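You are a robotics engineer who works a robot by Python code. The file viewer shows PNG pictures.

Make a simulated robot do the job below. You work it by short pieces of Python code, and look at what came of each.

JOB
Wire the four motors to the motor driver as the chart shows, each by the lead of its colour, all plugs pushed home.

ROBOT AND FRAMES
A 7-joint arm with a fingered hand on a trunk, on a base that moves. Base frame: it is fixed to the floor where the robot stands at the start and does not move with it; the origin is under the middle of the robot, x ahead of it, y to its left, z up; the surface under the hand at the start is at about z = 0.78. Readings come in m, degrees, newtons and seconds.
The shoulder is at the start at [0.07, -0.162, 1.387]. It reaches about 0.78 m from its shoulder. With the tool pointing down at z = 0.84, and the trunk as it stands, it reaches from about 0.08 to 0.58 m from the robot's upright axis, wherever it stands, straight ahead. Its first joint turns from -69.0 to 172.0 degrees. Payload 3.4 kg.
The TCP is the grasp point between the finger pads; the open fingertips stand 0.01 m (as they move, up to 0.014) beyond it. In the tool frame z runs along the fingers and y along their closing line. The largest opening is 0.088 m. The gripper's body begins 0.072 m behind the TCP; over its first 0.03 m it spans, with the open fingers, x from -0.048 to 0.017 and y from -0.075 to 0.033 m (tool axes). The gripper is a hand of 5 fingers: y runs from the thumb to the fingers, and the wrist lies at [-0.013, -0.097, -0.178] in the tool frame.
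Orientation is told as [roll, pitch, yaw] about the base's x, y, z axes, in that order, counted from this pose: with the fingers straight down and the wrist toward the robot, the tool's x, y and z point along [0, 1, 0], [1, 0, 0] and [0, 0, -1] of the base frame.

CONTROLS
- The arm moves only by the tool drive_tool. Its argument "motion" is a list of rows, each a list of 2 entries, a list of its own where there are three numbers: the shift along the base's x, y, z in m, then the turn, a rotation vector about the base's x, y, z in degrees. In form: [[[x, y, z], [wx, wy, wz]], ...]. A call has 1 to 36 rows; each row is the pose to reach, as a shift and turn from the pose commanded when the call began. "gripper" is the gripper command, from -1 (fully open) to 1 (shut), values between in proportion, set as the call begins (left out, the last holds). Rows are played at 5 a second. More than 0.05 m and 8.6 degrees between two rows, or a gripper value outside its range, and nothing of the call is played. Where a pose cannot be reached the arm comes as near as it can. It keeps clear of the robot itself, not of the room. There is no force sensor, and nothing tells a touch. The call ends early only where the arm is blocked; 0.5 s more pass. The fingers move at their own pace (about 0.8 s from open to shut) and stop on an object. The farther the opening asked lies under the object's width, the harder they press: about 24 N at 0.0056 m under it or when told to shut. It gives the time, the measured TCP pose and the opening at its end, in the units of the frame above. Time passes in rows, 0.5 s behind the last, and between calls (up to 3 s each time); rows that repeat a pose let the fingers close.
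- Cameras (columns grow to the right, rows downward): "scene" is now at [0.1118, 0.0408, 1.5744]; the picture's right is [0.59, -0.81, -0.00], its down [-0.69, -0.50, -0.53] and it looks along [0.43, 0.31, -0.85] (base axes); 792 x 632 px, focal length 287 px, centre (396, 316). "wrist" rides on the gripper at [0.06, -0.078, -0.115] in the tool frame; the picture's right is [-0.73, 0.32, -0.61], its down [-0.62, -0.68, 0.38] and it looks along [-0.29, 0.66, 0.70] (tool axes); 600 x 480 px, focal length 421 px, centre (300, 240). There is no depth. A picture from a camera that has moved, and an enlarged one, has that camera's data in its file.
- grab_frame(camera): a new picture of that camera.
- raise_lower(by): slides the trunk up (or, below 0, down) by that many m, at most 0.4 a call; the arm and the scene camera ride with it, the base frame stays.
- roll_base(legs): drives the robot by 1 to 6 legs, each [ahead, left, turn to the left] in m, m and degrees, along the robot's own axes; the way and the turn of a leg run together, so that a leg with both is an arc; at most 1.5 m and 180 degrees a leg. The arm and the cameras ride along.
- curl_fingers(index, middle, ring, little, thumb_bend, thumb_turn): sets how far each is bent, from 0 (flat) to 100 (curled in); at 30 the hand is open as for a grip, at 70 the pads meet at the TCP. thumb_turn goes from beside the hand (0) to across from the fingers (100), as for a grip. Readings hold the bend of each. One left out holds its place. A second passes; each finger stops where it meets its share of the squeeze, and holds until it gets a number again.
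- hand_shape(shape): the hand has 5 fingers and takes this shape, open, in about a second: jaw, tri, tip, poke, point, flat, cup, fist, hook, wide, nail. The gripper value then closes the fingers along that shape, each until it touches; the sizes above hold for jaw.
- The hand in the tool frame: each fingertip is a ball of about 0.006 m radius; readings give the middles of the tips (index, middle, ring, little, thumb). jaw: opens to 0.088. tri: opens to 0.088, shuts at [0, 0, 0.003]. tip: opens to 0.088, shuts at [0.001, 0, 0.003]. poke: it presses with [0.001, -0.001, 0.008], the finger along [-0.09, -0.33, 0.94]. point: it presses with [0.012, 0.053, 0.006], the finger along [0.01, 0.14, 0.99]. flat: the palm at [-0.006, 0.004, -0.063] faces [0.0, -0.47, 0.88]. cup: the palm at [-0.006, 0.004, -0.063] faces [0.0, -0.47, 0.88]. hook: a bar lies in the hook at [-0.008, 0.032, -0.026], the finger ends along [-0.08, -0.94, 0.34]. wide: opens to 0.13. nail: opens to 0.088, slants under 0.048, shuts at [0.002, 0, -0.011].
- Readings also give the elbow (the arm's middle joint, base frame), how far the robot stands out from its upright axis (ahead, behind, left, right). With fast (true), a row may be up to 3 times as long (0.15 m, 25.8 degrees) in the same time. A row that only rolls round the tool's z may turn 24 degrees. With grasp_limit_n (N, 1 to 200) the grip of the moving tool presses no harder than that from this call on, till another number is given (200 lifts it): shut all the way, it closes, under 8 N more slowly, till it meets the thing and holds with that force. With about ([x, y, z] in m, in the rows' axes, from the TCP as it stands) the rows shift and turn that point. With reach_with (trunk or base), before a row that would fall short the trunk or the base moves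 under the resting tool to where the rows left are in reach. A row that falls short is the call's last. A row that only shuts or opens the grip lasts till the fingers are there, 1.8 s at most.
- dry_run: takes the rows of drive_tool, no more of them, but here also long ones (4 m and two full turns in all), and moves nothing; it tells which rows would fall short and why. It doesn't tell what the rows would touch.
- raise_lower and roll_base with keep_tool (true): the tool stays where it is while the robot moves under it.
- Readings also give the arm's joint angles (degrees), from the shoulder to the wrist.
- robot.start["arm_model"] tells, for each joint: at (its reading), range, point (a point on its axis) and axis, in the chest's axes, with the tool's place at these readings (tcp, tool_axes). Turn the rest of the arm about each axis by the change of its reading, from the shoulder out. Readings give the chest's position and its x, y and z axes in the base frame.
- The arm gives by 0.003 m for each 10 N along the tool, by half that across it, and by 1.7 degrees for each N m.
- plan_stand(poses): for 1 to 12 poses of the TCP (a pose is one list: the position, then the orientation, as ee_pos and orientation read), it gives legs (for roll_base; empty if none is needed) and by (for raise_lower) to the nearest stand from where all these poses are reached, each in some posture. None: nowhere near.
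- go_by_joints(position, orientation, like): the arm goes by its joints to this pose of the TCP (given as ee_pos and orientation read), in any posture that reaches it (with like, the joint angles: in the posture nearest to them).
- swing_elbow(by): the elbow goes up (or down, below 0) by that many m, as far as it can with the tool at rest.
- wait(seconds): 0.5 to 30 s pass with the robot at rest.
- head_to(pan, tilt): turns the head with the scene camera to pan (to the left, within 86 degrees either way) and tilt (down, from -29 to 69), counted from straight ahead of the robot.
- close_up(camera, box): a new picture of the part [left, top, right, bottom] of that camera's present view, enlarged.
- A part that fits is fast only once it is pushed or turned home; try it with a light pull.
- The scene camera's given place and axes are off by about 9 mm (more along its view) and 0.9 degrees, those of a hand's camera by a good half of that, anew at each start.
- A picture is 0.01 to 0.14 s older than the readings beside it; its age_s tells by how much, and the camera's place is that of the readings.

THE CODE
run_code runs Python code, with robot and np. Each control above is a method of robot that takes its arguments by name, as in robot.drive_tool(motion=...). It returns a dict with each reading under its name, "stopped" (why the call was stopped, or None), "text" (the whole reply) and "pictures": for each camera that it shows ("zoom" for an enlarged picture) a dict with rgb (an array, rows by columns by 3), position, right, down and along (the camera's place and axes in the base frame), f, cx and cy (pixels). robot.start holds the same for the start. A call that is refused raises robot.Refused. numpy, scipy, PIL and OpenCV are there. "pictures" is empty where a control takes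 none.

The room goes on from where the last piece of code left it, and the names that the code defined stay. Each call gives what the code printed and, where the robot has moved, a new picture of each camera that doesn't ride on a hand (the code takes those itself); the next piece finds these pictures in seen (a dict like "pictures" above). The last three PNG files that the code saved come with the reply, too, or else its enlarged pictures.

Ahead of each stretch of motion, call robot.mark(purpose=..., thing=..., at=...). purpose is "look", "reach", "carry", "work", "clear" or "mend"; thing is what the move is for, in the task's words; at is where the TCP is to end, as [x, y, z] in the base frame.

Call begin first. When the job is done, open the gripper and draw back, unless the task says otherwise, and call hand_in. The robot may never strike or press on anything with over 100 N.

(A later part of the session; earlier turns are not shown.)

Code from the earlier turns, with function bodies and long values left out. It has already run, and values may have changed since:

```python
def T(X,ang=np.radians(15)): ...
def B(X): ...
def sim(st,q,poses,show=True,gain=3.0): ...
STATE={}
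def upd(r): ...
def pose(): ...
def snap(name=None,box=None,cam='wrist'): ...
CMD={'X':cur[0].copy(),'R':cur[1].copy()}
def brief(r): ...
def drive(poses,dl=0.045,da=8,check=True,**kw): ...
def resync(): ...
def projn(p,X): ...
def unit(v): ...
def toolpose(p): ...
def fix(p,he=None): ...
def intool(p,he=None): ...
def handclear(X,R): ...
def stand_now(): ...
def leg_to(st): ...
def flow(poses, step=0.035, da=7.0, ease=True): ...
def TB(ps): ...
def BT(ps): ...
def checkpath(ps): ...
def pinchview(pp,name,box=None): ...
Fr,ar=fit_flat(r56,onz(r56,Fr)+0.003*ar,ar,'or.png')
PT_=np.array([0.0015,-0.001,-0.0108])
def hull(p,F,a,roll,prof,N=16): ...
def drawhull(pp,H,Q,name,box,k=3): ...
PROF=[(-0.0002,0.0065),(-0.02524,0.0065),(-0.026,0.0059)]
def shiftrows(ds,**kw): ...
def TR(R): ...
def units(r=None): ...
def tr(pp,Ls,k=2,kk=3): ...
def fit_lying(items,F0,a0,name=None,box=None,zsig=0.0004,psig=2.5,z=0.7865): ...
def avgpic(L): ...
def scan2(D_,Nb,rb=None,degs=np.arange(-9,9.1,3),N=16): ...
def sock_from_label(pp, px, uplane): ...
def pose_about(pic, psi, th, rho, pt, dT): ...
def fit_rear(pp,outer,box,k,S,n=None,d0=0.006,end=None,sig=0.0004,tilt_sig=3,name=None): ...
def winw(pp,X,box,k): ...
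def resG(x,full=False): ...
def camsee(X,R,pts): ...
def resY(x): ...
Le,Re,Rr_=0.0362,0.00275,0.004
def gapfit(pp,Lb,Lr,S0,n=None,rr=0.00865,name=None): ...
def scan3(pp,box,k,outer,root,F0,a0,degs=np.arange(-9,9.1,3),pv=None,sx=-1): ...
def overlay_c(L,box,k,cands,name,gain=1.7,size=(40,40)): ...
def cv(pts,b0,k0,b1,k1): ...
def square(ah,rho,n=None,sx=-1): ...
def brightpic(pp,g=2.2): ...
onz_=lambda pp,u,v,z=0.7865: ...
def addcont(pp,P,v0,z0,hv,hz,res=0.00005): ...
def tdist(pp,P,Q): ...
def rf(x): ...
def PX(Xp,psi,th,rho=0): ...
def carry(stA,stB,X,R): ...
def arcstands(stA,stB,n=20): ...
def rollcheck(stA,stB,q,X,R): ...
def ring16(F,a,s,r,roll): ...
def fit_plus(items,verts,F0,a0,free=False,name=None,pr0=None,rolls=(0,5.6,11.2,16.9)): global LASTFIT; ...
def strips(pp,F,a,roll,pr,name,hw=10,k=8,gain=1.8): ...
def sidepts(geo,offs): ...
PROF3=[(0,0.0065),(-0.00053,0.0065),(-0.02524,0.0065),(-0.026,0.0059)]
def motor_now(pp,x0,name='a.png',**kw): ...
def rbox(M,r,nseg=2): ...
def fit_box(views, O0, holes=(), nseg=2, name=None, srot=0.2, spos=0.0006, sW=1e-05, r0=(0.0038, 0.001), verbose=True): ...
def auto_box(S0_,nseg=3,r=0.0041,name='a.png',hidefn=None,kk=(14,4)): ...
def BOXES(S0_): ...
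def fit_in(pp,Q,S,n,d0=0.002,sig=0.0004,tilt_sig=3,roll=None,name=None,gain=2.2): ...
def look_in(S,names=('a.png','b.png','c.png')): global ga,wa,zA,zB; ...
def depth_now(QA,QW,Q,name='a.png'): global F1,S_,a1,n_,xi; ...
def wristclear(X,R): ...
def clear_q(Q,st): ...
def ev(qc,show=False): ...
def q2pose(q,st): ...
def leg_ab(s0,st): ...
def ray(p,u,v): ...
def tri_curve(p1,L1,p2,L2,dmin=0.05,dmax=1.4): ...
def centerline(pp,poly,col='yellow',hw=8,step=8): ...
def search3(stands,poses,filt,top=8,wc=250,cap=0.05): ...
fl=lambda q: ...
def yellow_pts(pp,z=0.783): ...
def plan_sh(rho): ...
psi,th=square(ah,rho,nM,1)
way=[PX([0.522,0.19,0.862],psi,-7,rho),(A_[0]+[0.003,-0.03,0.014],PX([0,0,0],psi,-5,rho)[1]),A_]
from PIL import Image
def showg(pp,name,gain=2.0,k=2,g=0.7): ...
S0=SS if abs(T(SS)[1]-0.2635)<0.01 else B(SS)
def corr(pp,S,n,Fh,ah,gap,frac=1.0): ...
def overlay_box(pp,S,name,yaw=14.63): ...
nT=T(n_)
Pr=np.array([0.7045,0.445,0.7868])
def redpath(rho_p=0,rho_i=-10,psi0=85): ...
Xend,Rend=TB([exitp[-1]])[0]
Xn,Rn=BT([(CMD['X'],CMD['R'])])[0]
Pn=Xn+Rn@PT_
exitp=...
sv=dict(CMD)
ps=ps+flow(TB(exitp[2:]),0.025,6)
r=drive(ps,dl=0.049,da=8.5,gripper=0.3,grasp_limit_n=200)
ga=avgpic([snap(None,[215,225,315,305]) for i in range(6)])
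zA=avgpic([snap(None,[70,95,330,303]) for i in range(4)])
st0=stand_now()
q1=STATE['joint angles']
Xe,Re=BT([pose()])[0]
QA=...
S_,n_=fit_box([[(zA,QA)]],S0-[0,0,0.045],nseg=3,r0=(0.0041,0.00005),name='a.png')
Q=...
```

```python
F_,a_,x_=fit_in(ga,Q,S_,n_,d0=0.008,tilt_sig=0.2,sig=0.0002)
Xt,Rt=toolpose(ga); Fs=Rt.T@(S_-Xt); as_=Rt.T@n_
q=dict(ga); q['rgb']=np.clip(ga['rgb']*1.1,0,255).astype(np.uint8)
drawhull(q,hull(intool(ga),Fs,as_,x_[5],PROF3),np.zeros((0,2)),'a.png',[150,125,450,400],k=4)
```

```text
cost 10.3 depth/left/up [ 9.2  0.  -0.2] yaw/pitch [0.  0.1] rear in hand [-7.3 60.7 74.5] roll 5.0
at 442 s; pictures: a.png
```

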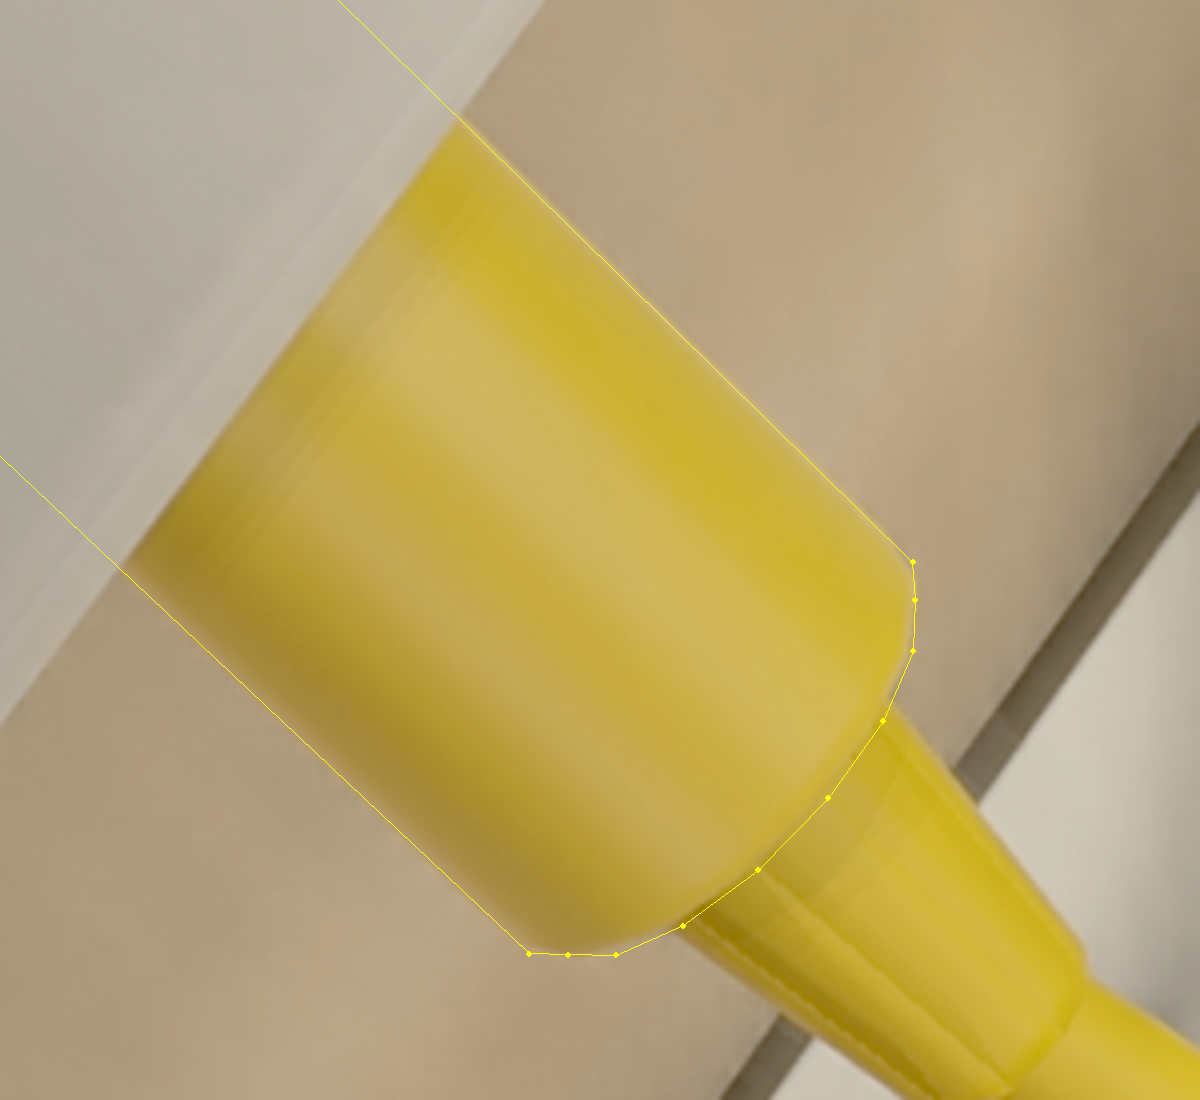

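```python
robot.mark(purpose='reach',thing='free plug of the red lead',at=[float(v) for v in B([0.7054,0.4434,0.776])])
r=upd(robot.raise_lower(by=0.028)); brief(r)
stB=(0.485,0.855,5,1.44); lg=leg_to(stB); print(lg)
r=upd(robot.roll_base(legs=[lg])); brief(r); resync(); print(stand_now())
wa=snap('a.png')
```

```text
t 442.9 stopped None tcp(T) [0.534  0.3    0.9414] ori [-7.0, 17.1, -74.9] w 0.0311 q [38.5, -5.1, 119.8, 110.7, -18.3, -68.7, -55.1]
   elbow(T) [0.7291 0.5218 1.1848] base [0.3214, 0.8598, -1.3] chest z 1.436 bend [66.0, 93.0, 95.0, 97.0, 47.0, 100.0]
[-0.05868681805258364, 0.1030267187864248, 21.3]
t 444.6 stopped None tcp(T) [0.65   0.4368 0.9412] ori [-7.0, 17.3, -53.5] w 0.0311 q [38.5, -5.0, 119.7, 110.6, -18.4, -68.7, -55.1]
   elbow(T) [0.752  0.7151 1.1814] base [0.2487, 0.9481, 19.7] chest z 1.4355 bend [66.0, 93.0, 95.0, 97.0, 47.0, 100.0]
(np.float64(0.4856120896597912), np.float64(0.8514259793876688), 4.699999999999999, 1.4355)
at 445 s; pictures: scene, a.png
```

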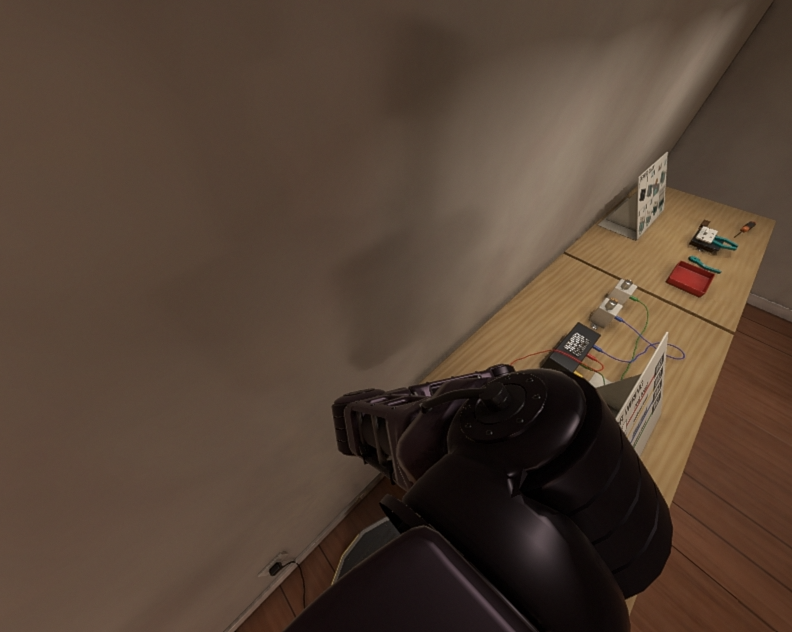

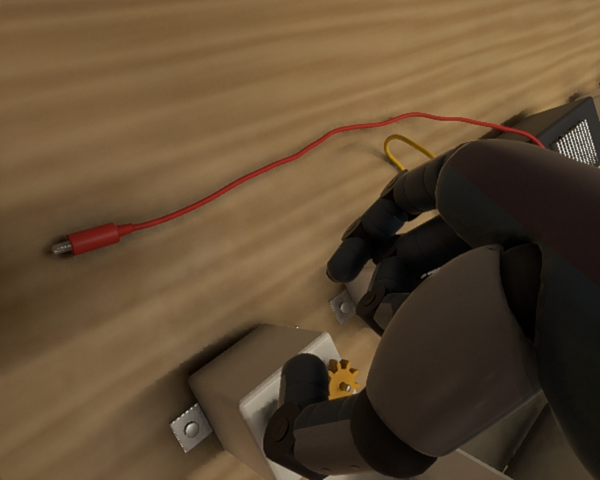

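```python
ga=avgpic([snap(None,[42,200,142,280]) for i in range(6)]); showg(ga,'a.png',1.6)
for uv in [(52,249),(72,244),(118,233),(133,229),(160,221),(200,204),(250,175),(300,154),(335,130),(380,124),(415,115)]: print(uv,onz_(wa,*uv,0.7865 if uv[0]<140 else 0.782))
print(onz_(wa,190,429,0.783),onz_(wa,345,386,0.875))
```

```text
(52, 249) [0.7114 0.4788 0.7865]
(72, 244) [0.7094 0.4684 0.7865]
(118, 233) [0.704  0.4427 0.7865]
(133, 229) [0.7023 0.4335 0.7865]
(160, 221) [0.6995 0.4143 0.782 ]
(200, 204) [0.6983 0.3831 0.782 ]
(250, 175) [0.7017 0.3353 0.782 ]
(300, 154) [0.6999 0.2824 0.782 ]
(335, 130) [0.7058 0.2348 0.782 ]
(380, 124) [0.693  0.1766 0.782 ]
(415, 115) [0.6854 0.121  0.782 ]
[0.568  0.4627 0.783 ] [0.572  0.3945 0.875 ]
at 445 s; pictures: a.png
```

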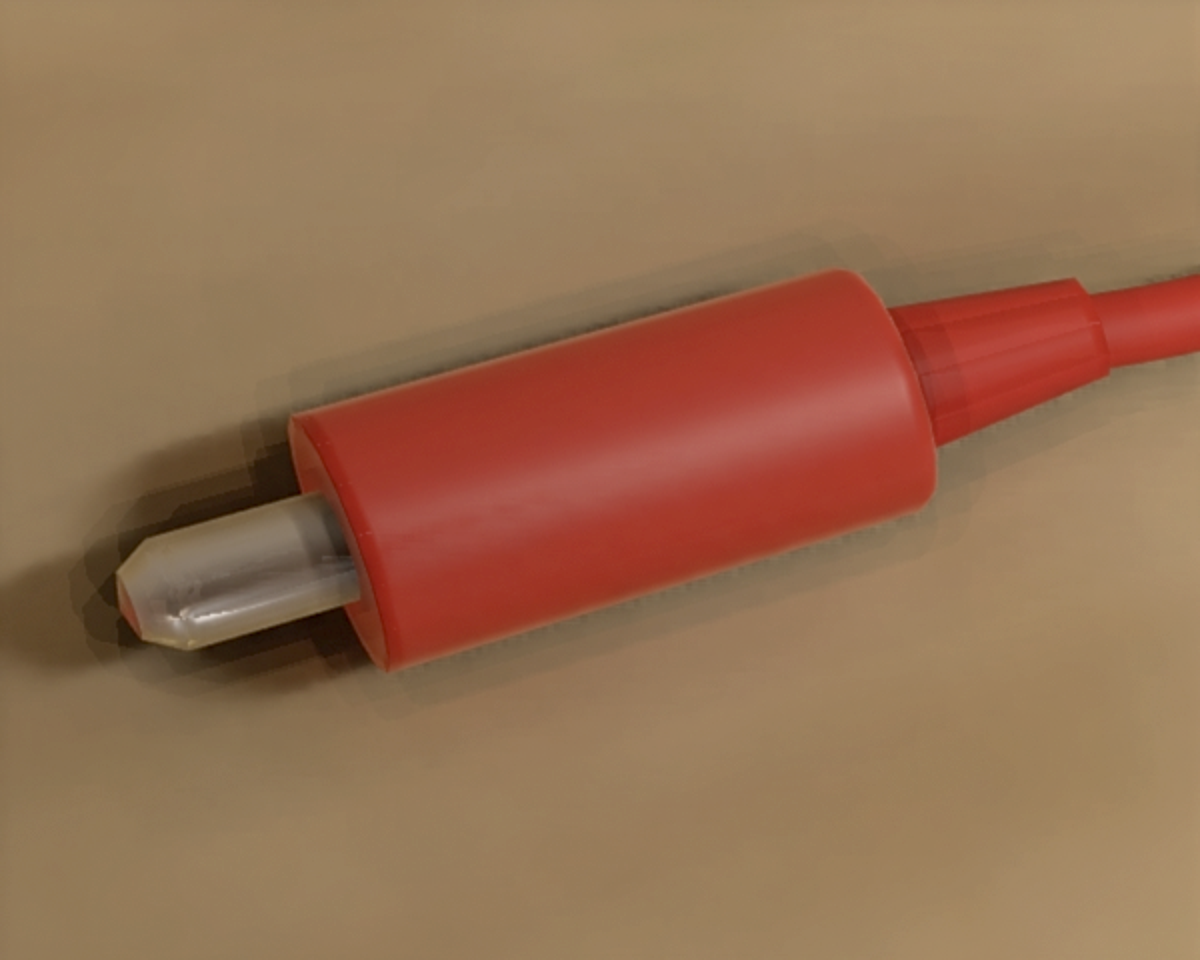

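```python
Q=tr(ga,[[(305,409),(820,271)],[(858,274),(886,305)],[(937,455),(934,495)],[(915,512),(400,668)],[(380,662),(352,612)],[(298,485),(289,425)]])
Fr,ar=fit_lying([(ga,Q,None)],B([0.7094,0.4684,0.7865]),B([0.2,0.98,0]),'b.png')
aT=T(ar); psi=np.degrees(np.arctan2(aT[1],aT[0])); ah_=unit(aT*[1,1,0]); Pr=T(Fr)-0.031*aT; Pr[2]=0.7868; print(Pr,psi)
print(handclear(*PX(Pr,psi,0,0)))
way=[PX([Pr[0]-0.015,Pr[1],0.895],52,-2,-6),PX(Pr+[0,0,0.05],psi-4,0,0),PX(Pr+[0,0,0.018],psi,0,0)]
ps=flow(TB(way),0.035,7); checkpath(ps)
```

```text
cost 6.7 F [0.7107 0.4696 0.7873] rear [0.7067 0.4439 0.7866] psi 81.2 pitch 1.6
Traceback (most recent call last):
  File "code511", line 2, in <module>
    Fr,ar=fit_lying([(ga,Q,None)],B([0.7094,0.4684,0.7865]),B([0.2,0.98,0]),'b.png')
          ~~~~~~~~~^^^^^^^^^^^^^^^^^^^^^^^^^^^^^^^^^^^^^^^^^^^^^^^^^^^^^^^^^^^^^^^^^
  File "code245", line 15, in fit_lying
    pp,Q,E=items[-1]; drawhull(pp,hull(ps[-1],F,a,x[5],PROF),np.vstack([Q,projn(ps[-1],endring(ps[-1],F,a,Le,Re)[0])]),name,box or [0,0,600,480],k=2)
                                                                                       ~~~~~~~^^^^^^^^^^^^^^^^^^
  File "code161", line 11, in endring
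    return F-L*a+r*(np.cos(t)*e1+np.sin(t)*e2),-np.sin(t)*e1+np.cos(t)*e2
                 ~^^~~~~~~~~~~~~~~~~~~~~~~~~~~
ValueError: operands could not be broadcast together with shapes (3,3) (60,3)
at 445 s; pictures: none, as the robot has not moved
```

```python
print(Le); Re=0.0026
Fr,ar=fit_lying([(ga,Q,None)],B([0.7094,0.4684,0.7865]),B([0.2,0.98,0]),'b.png')
aT=T(ar); psi=np.degrees(np.arctan2(aT[1],aT[0])); Pr=T(Fr)-0.031*aT; Pr[2]=0.7868; print(Pr,psi)
print(handclear(*PX(Pr,psi,0,0)))
way=[PX([Pr[0]-0.015,Pr[1],0.895],52,-2,-6),PX(Pr+[0,0,0.05],psi-4,0,0),PX(Pr+[0,0,0.018],psi,0,0)]
ps=flow(TB(way),0.035,7); checkpath(ps)
```

```text
0.0362
cost 6.7 F [0.7107 0.4696 0.7873] rear [0.7067 0.4439 0.7866] psi 81.2 pitch 1.6
[0.706  0.439  0.7868] 81.165461459954
{'cam': 65, 'bar': 54, 'little': 18, 'palm': 12, 'fing': 6}
13 rows; end q [  10.    5.  106.   55.   29.  -62. -108.] margin 12 armclear 0.018 err 0.0000 {'cam': 73, 'bar': 61, 'little': 36, 'palm': 23, 'fing': 24}
at 445 s; pictures: b.png
```

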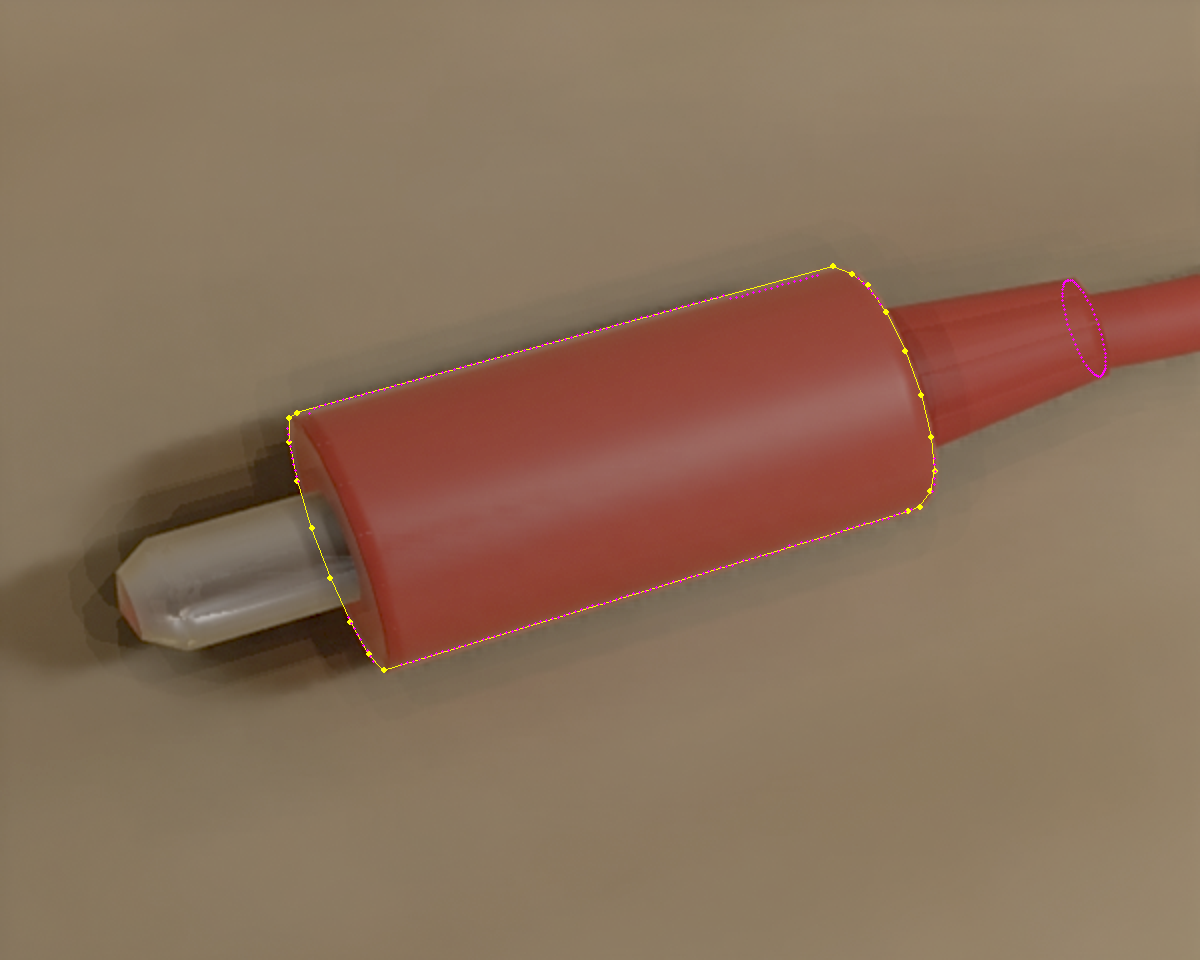

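```python
gA0,QA0=ga,Q
r=drive(ps,dl=0.049,da=8.5,gripper=0.4545)
snap(); wa=avgpic([snap() for i in range(3)]); pinchview(wa,'a.png')
uv=projn(fix(wa),np.array([Fr-0.012*ar]))[0]; print(uv)
ga=avgpic([snap(None,[uv[0]-70,uv[1]-56,uv[0]+70,uv[1]+56]) for i in range(6)])
drawhull(ga,hull(fix(ga),Fr,ar,0,PROF),np.zeros((0,2)),'b.png',[0,0,600,480],k=2)
```

```text
t 447.6 stopped None tcp(T) [0.7049 0.438  0.795 ] ori [0.0, -0.3, 5.8] w 0.0245 q [16.6, 7.3, 120.5, 56.5, 19.3, -66.6, -115.7]
   elbow(T) [0.6436 0.6395 1.1403] base [0.2487, 0.9482, 19.7] chest z 1.4366 bend [70.0, 93.0, 95.0, 96.0, 50.0, 100.0]
[254.4562 296.514 ]
at 448 s; pictures: scene, a.png, b.png
```

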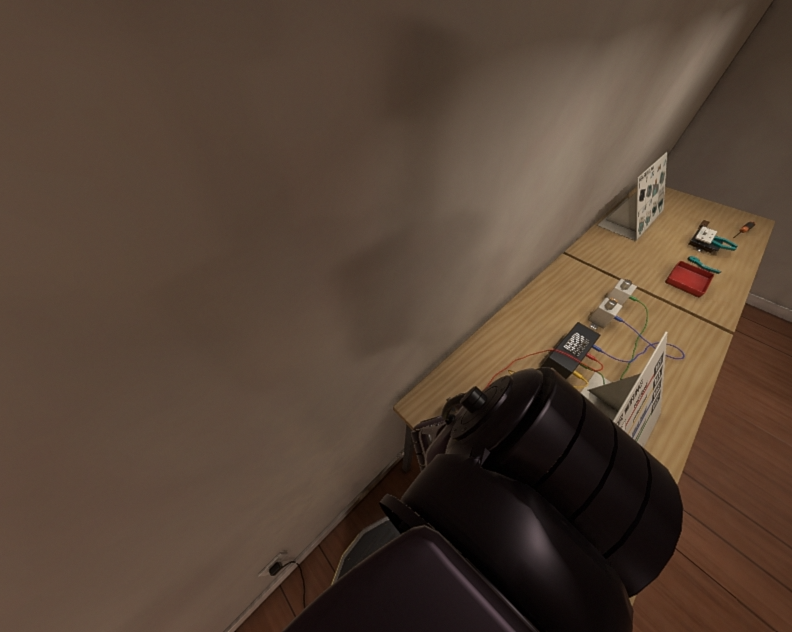

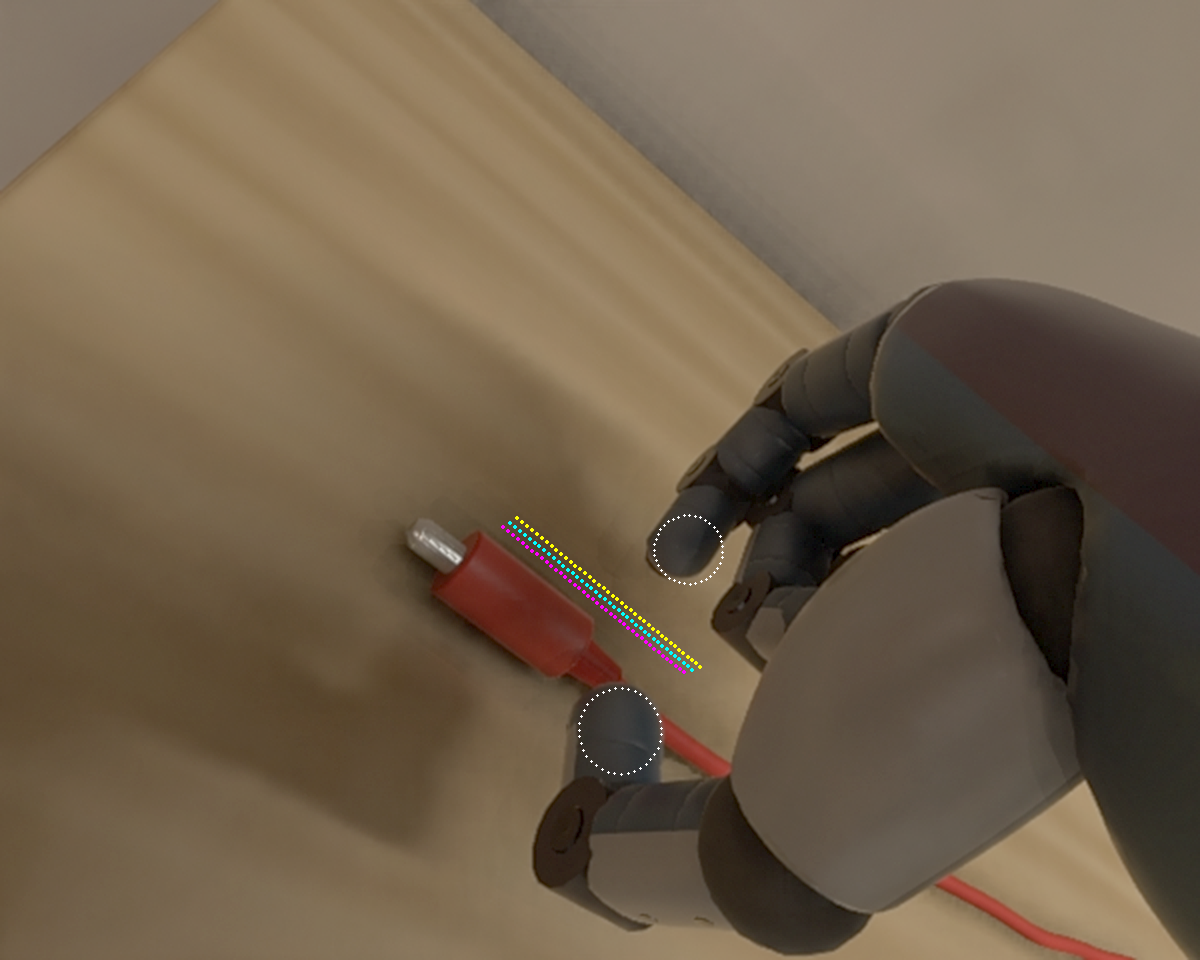

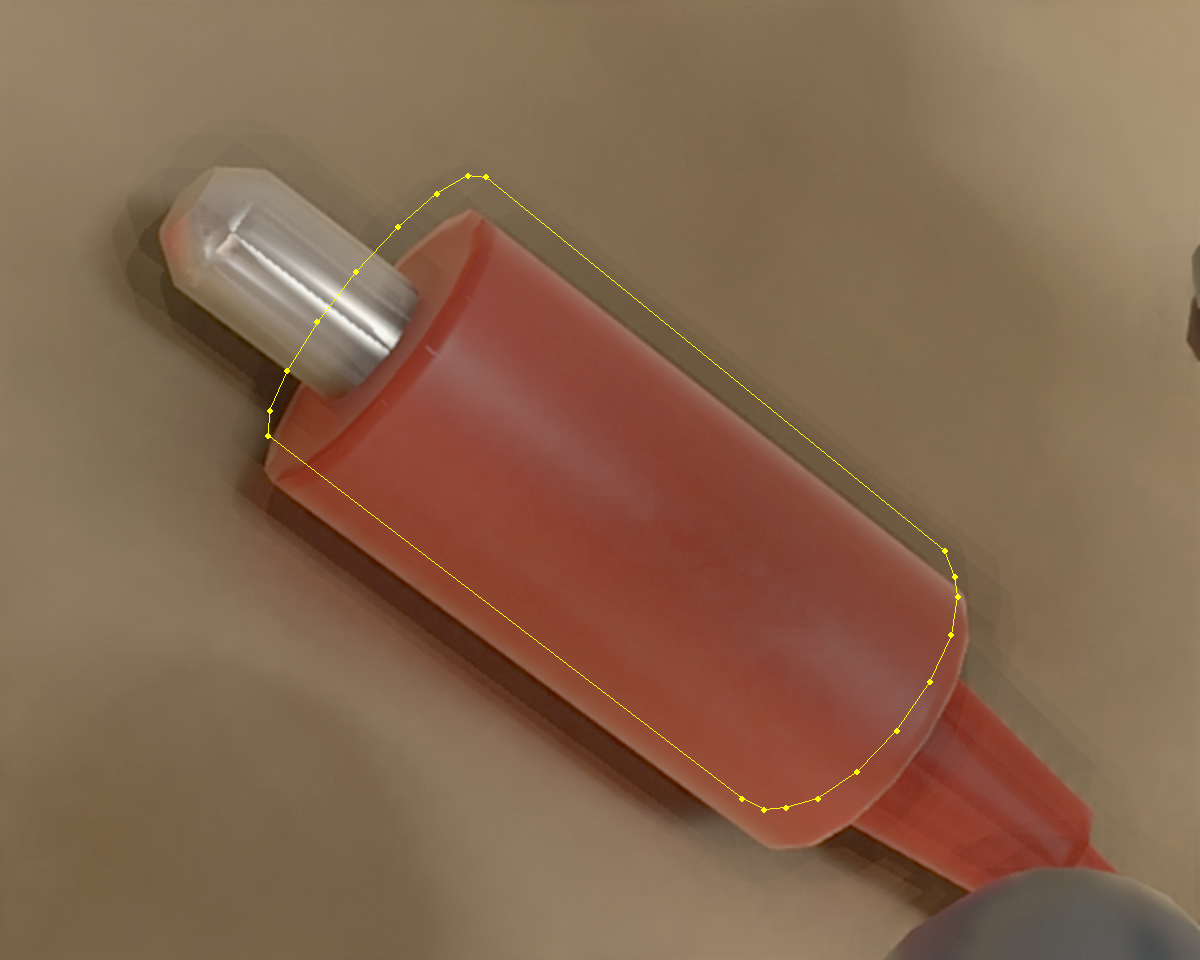

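```python
Q=tr(ga,[[(490,220),(950,588)],[(964,605),(968,638)],[(966,655),(960,680)],[(845,830),(818,845)],[(808,847),(778,848)],[(760,840),(280,486)],[(267,470),(272,440)],[(278,424),(298,386)],[(400,265),(432,234)],[(440,229),(468,213)]])
Fr2,ar2=fit_lying([(ga,Q,None)],Fr,ar,'b.png')
Fr3,ar3=fit_lying([(ga,Q,None)],Fr,ar,zsig=0.005)
Xt,Rt=toolpose(wa); print(T(Xt),T(CMD['X']),T(pose()[0]),(np.array(wa['tips'])[[0,4]]*1e3).round(1))
print('boot in tool',(Rt.T@(Fr2-0.031*ar2-Xt)*1e3).round(1),Rt.T@ar2)
```

```text
cost 6.8 F [0.7089 0.469  0.7875] rear [0.7052 0.4433 0.7871] psi 81.8 pitch 1.0
cost 3.5 F [0.7085 0.4696 0.7884] rear [0.7045 0.4439 0.7884] psi 81.1 pitch 0.0
[0.705  0.4381 0.7947] [0.7067 0.4373 0.794 ] [0.7049 0.438  0.795 ] [[  0.7  18.  -11.3]
 [  1.7 -18.9 -11.4]]
boot in tool [ 0.1 -0.6  7.7] [ 0.9997 -0.017  -0.016 ]
at 448 s; pictures: b.png
```

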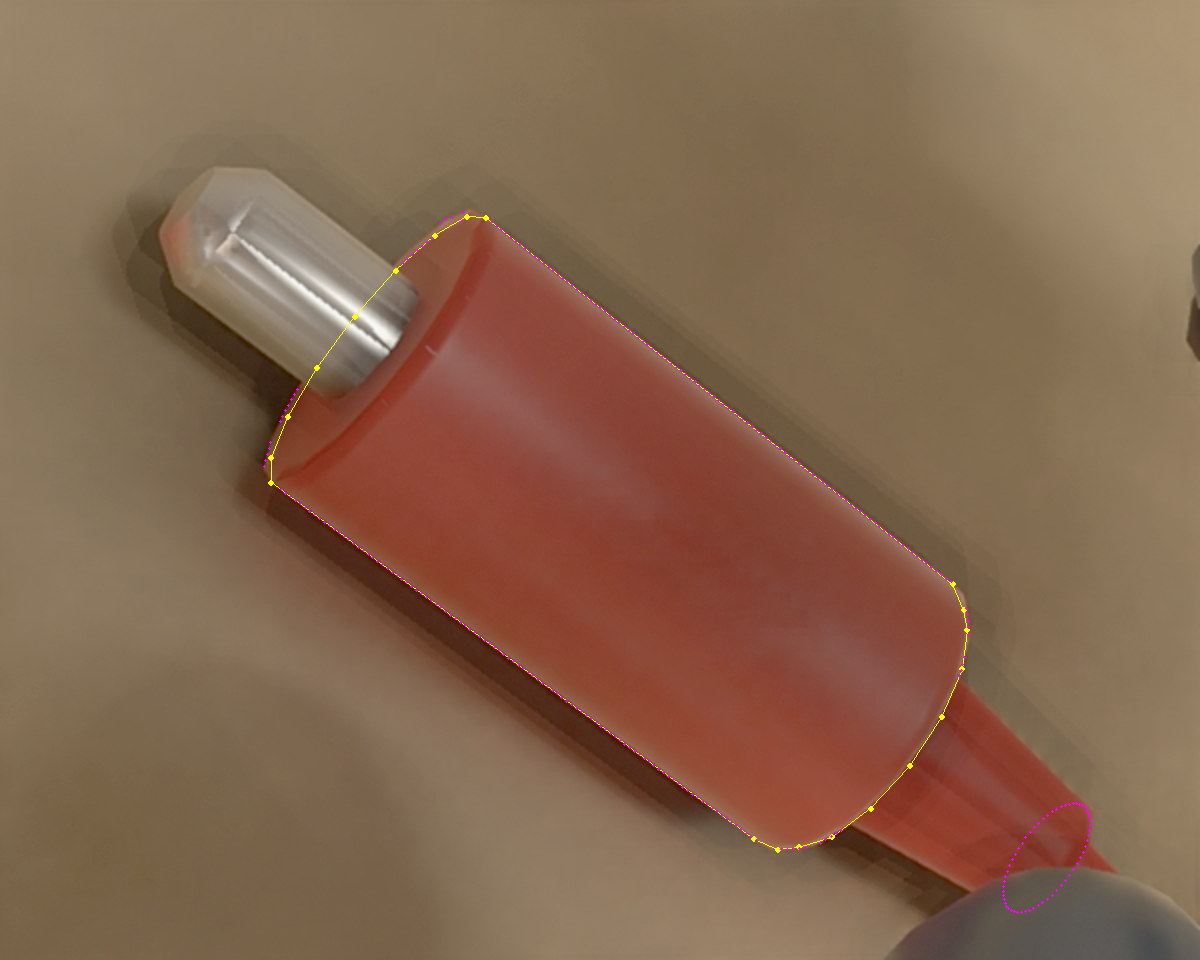

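```python
d=T(Rt@np.array([-0.0012,0,0])); d[2]=0
r=shiftrows([d*0.6+[0,0,-0.007],d+[0,0,-0.013],d+[0,0,-0.0165],d+[0,0,-0.018]])
snap(); wa=avgpic([snap() for i in range(3)]); pinchview(wa,'a.png')
ga=avgpic([snap(None,[210,222,350,334]) for i in range(6)])
drawhull(ga,hull(fix(ga),Fr2,ar2,0,PROF),np.zeros((0,2)),'b.png',[0,0,600,480],k=2)
print((np.array(wa['tips'])[[0,4]]*1e3).round(1))
```

```text
t 448.8 stopped None tcp(T) [0.7056 0.4379 0.7758] ori [0.0, -0.2, 5.8] w 0.0245 q [14.1, 10.2, 120.7, 46.7, 21.0, -61.0, -118.3]
   elbow(T) [0.6382 0.6244 1.142 ] base [0.2487, 0.9482, 19.7] chest z 1.4366 bend [70.0, 93.0, 95.0, 96.0, 50.0, 100.0]
[[  0.7  18.  -11.3]
 [  1.7 -18.9 -11.4]]
at 449 s; pictures: scene, a.png, b.png
```

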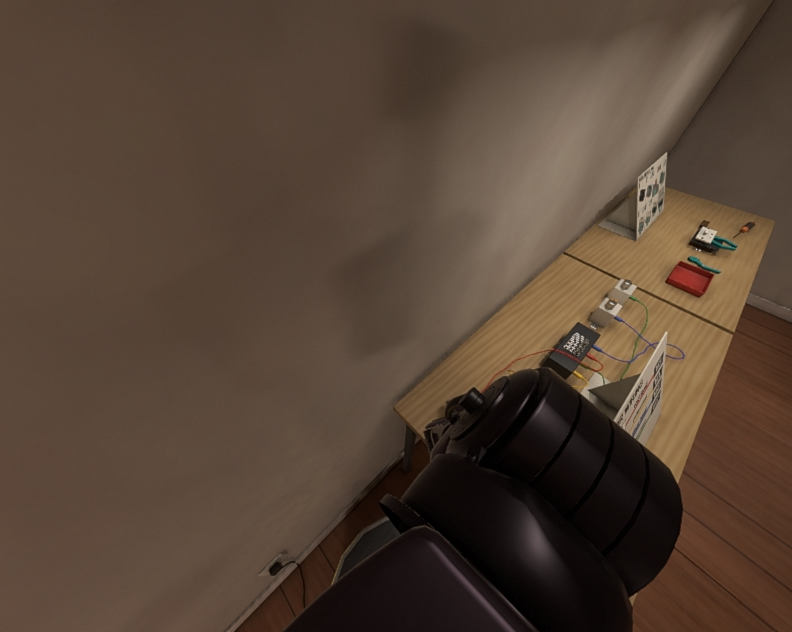

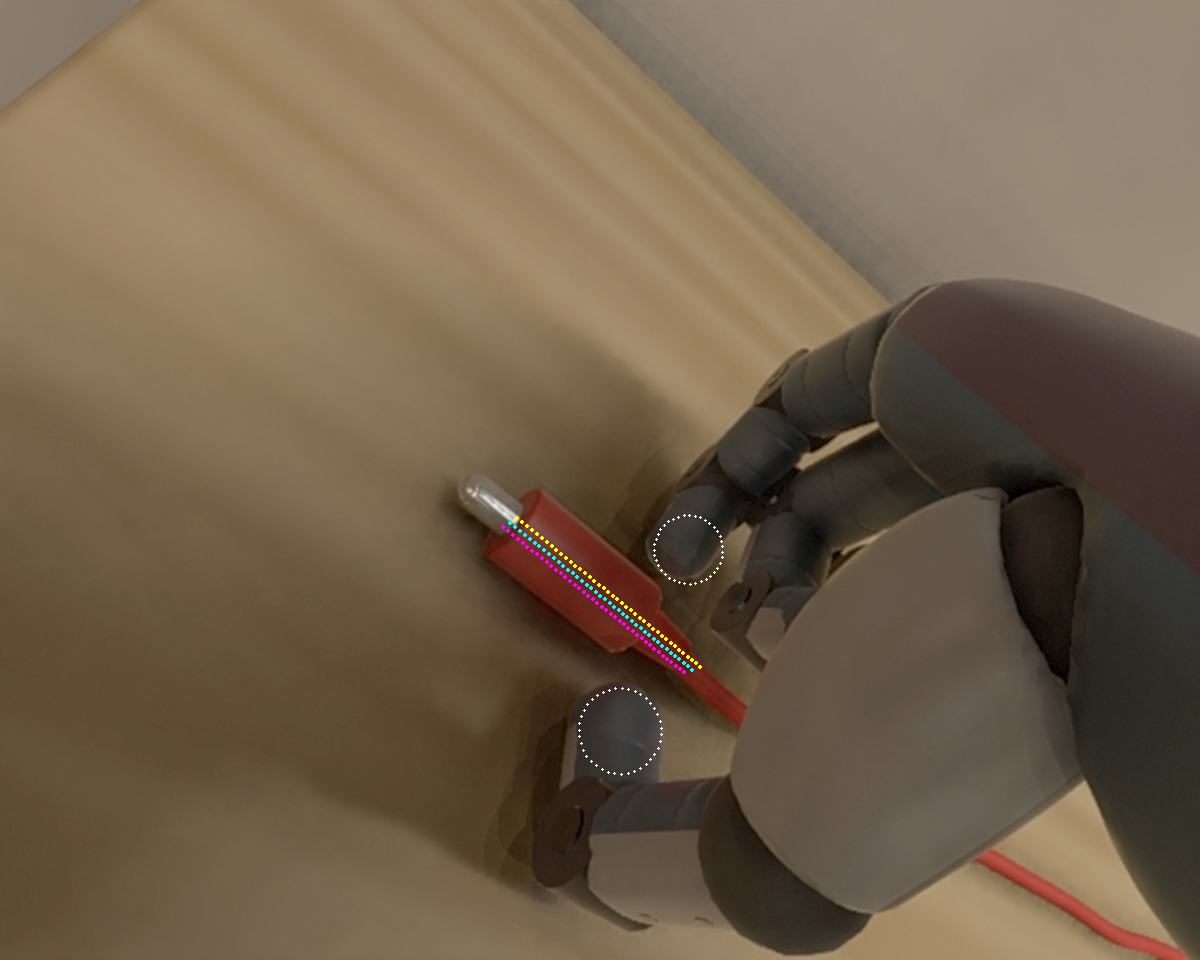

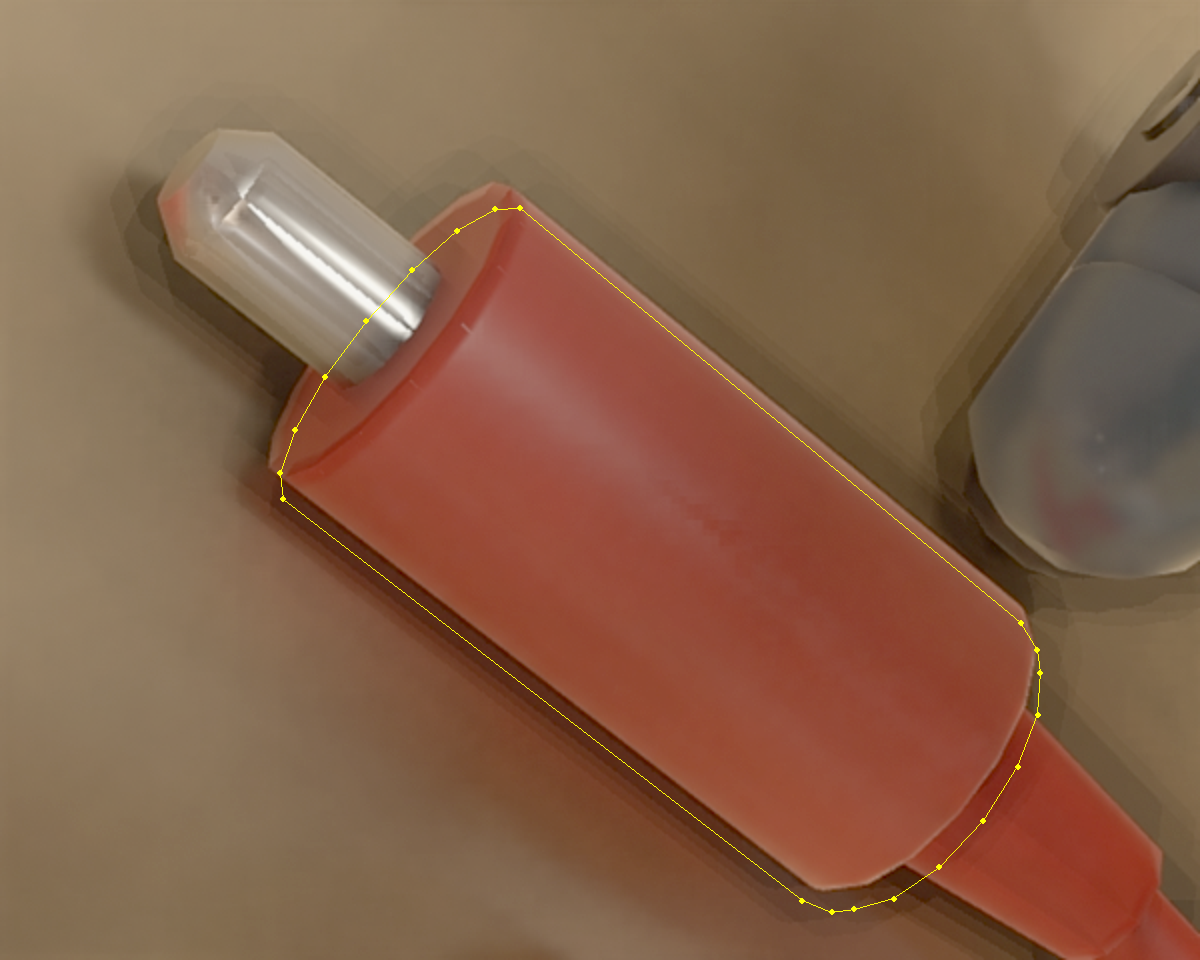

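```python
Q=tr(ga,[[(518,192),(1012,596)],[(1024,614),(1032,645)],[(1032,665),(1025,705)],[(900,868),(872,883)],[(860,886),(825,889)],[(800,878),(290,484)],[(271,465),(274,430)],[(280,412),(303,372)],[(415,240),(450,208)],[(460,201),(490,184)]])
Fr3,ar3=fit_lying([(ga,Q,None)],Fr2,ar2,zsig=0.005)
Fr4,ar4=fit_lying([(ga,Q,None)],Fr2,ar2)
Xt,Rt=toolpose(wa)
for F_,a_ in ((Fr3,ar3),(Fr4,ar4)): print('boot in tool',(Rt.T@(F_-0.031*a_-Xt)*1e3).round(1),Rt.T@a_)
import linecache
hits=[(k,i,l.strip()) for k,v in linecache.cache.items() if k.startswith('code') and len(v)>2 for i,l in enumerate(v[2]) if 'grasp_limit_n=5' in l]
print(hits[-4:])
```

```text
cost 3.1 F [0.7095 0.4698 0.7876] rear [0.7054 0.4442 0.7878] psi 80.9 pitch -0.4
cost 6.4 F [0.7099 0.4693 0.787 ] rear [0.7059 0.4436 0.787 ] psi 81.2 pitch -0.1
boot in tool [  1.2  -1.7 -11.9] [ 1.     -0.002   0.0086]
boot in tool [  0.8  -1.1 -11.1] [ 1.     -0.0067  0.0023]
[('code352', 0, "r=shiftrows([[0,0,-0.0007]]*6,gripper=1,grasp_limit_n=5); print(r['fingertips'])"), ('code386', 1, 'r=shiftrows([[0,0,-0.0005]]*6,gripper=1,grasp_limit_n=5)'), ('code477', 4, 'r=shiftrows([[0,0,-0.0005]]*6,gripper=1,grasp_limit_n=5)'), ('code516', 6, "hits=[(k,i,l.strip()) for k,v in linecache.cache.items() if k.startswith('code') and len(v)>2 for i,l in enumerate(v[2]) if 'grasp_limit_n=5' in l]")]
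at 449 s; pictures: none, as the robot has not moved
```

```python
r=shiftrows([[0,0,-0.0004]]*6,gripper=1,grasp_limit_n=5)
snap(); wa=avgpic([snap() for i in range(3)]); showg(wa,'a.png',1.3)
print((np.array(wa['tips'])[[0,4]]*1e3).round(1))
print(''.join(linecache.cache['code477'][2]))
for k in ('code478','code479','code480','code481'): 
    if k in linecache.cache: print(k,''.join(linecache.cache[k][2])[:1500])
```

```text
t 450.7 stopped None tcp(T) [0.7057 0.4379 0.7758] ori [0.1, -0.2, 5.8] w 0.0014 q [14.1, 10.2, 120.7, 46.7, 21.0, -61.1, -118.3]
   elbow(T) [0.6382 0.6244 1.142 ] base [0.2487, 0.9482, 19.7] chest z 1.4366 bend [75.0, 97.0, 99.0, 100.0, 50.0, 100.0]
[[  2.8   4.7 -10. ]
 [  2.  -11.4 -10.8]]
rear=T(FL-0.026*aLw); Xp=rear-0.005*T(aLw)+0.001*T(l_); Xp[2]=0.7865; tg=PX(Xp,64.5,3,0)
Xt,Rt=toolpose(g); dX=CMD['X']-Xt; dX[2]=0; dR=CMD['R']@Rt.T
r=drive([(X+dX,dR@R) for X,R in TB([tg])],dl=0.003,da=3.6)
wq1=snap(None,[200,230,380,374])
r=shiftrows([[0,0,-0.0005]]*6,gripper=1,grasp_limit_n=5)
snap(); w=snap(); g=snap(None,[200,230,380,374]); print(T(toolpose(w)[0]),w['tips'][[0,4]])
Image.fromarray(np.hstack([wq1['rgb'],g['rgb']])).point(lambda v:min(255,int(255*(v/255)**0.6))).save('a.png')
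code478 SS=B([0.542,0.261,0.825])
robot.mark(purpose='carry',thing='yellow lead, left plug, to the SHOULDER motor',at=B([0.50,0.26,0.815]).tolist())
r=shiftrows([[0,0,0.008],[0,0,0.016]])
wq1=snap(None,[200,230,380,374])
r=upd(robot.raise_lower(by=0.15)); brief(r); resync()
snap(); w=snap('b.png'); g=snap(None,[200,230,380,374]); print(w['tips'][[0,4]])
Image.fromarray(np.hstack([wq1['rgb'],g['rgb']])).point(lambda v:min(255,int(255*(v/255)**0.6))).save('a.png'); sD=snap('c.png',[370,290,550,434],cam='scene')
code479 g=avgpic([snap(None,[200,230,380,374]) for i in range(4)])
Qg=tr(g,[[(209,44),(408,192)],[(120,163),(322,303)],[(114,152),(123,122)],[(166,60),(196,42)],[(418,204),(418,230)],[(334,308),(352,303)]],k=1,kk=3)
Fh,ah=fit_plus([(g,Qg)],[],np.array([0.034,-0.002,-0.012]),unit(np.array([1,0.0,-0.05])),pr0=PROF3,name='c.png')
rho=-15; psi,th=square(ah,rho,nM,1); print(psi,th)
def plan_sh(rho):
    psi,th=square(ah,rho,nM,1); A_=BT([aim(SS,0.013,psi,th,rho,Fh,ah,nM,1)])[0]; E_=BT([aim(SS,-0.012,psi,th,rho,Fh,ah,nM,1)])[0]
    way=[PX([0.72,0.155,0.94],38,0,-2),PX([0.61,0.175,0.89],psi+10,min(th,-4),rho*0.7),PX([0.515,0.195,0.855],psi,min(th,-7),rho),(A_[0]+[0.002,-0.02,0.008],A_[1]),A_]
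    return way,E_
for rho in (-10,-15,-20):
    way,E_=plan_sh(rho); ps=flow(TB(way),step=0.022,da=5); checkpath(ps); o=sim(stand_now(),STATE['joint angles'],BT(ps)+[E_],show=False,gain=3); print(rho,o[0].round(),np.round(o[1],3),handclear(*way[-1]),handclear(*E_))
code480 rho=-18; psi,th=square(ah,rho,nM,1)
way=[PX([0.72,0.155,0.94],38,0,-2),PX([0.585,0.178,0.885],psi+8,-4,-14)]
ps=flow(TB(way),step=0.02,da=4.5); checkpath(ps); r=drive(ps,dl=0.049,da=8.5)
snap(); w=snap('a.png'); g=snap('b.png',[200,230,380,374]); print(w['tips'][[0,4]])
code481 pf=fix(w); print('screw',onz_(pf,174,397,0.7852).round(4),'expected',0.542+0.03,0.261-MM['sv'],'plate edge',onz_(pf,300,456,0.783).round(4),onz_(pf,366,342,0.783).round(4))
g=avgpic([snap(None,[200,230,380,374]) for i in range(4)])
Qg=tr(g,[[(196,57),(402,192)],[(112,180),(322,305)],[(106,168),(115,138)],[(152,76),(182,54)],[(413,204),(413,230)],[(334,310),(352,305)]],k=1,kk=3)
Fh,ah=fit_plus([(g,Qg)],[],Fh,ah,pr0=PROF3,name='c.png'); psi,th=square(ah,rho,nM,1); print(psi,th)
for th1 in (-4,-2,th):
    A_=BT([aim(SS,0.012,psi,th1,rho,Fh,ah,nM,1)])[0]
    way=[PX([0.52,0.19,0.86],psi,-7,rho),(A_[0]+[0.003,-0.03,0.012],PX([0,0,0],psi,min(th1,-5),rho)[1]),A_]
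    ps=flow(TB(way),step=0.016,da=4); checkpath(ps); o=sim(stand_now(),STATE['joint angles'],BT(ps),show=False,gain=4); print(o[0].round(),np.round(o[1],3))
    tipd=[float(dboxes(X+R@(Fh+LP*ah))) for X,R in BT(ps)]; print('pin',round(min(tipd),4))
at 451 s; pictures: scene, a.png
```

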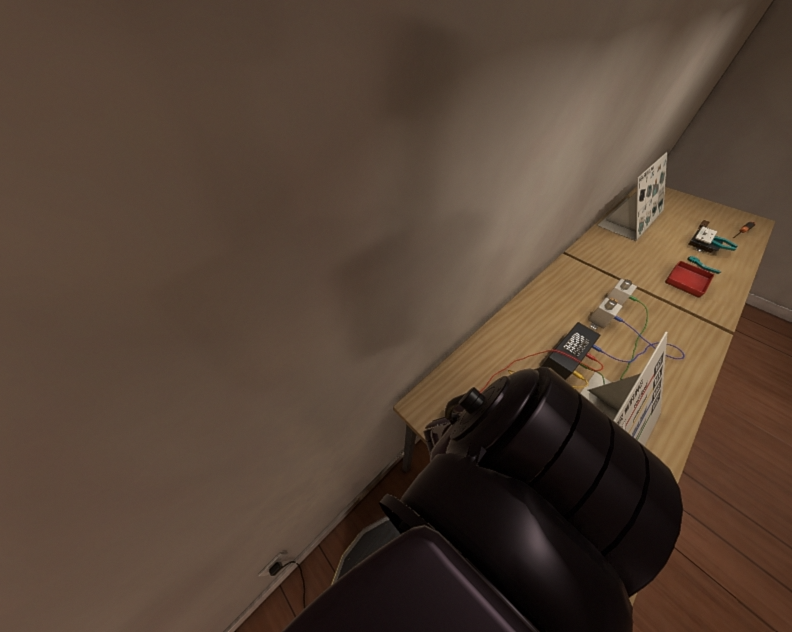

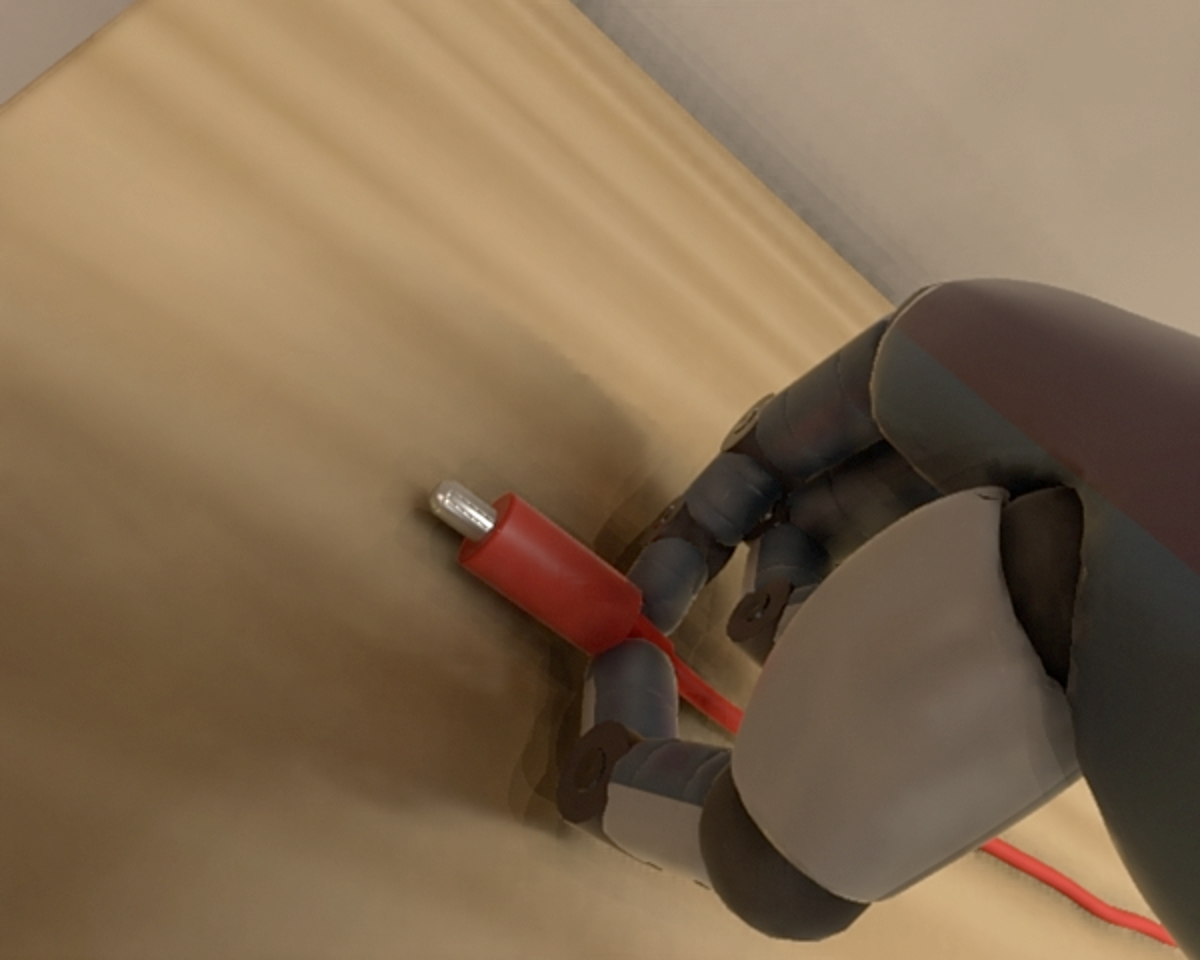

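```python
SB=B([0.542,0.413,0.8258])
robot.mark(purpose='carry',thing='red lead, free plug, to the BASE motor',at=B([0.488,0.413,0.815]).tolist())
g0=snap(None,[200,230,380,374])
r=shiftrows([[0,0,0.008],[0,0,0.016],[0,0,0.024],[0,0,0.032]])
snap(); wa=snap('b.png'); g=avgpic([snap(None,[200,230,380,374]) for i in range(4)]); print((np.array(wa['tips'])[[0,4]]*1e3).round(1))
Image.fromarray(np.hstack([g0['rgb'],g['rgb']])).point(lambda v:min(255,int(255*(v/255)**0.6))).save('a.png')
```

```text
t 452.6 stopped None tcp(T) [0.7065 0.4371 0.8087] ori [0.1, -0.2, 5.8] w 0.001 q [18.3, 6.4, 120.9, 61.6, 17.7, -69.9, -114.5]
   elbow(T) [0.6551 0.6479 1.1419] base [0.2487, 0.9482, 19.7] chest z 1.4367 bend [75.0, 99.0, 100.0, 100.0, 50.0, 100.0]
[[  2.4   4.5 -10.7]
 [  1.8  -9.7 -11.1]]
at 453 s; pictures: scene, b.png, a.png
```

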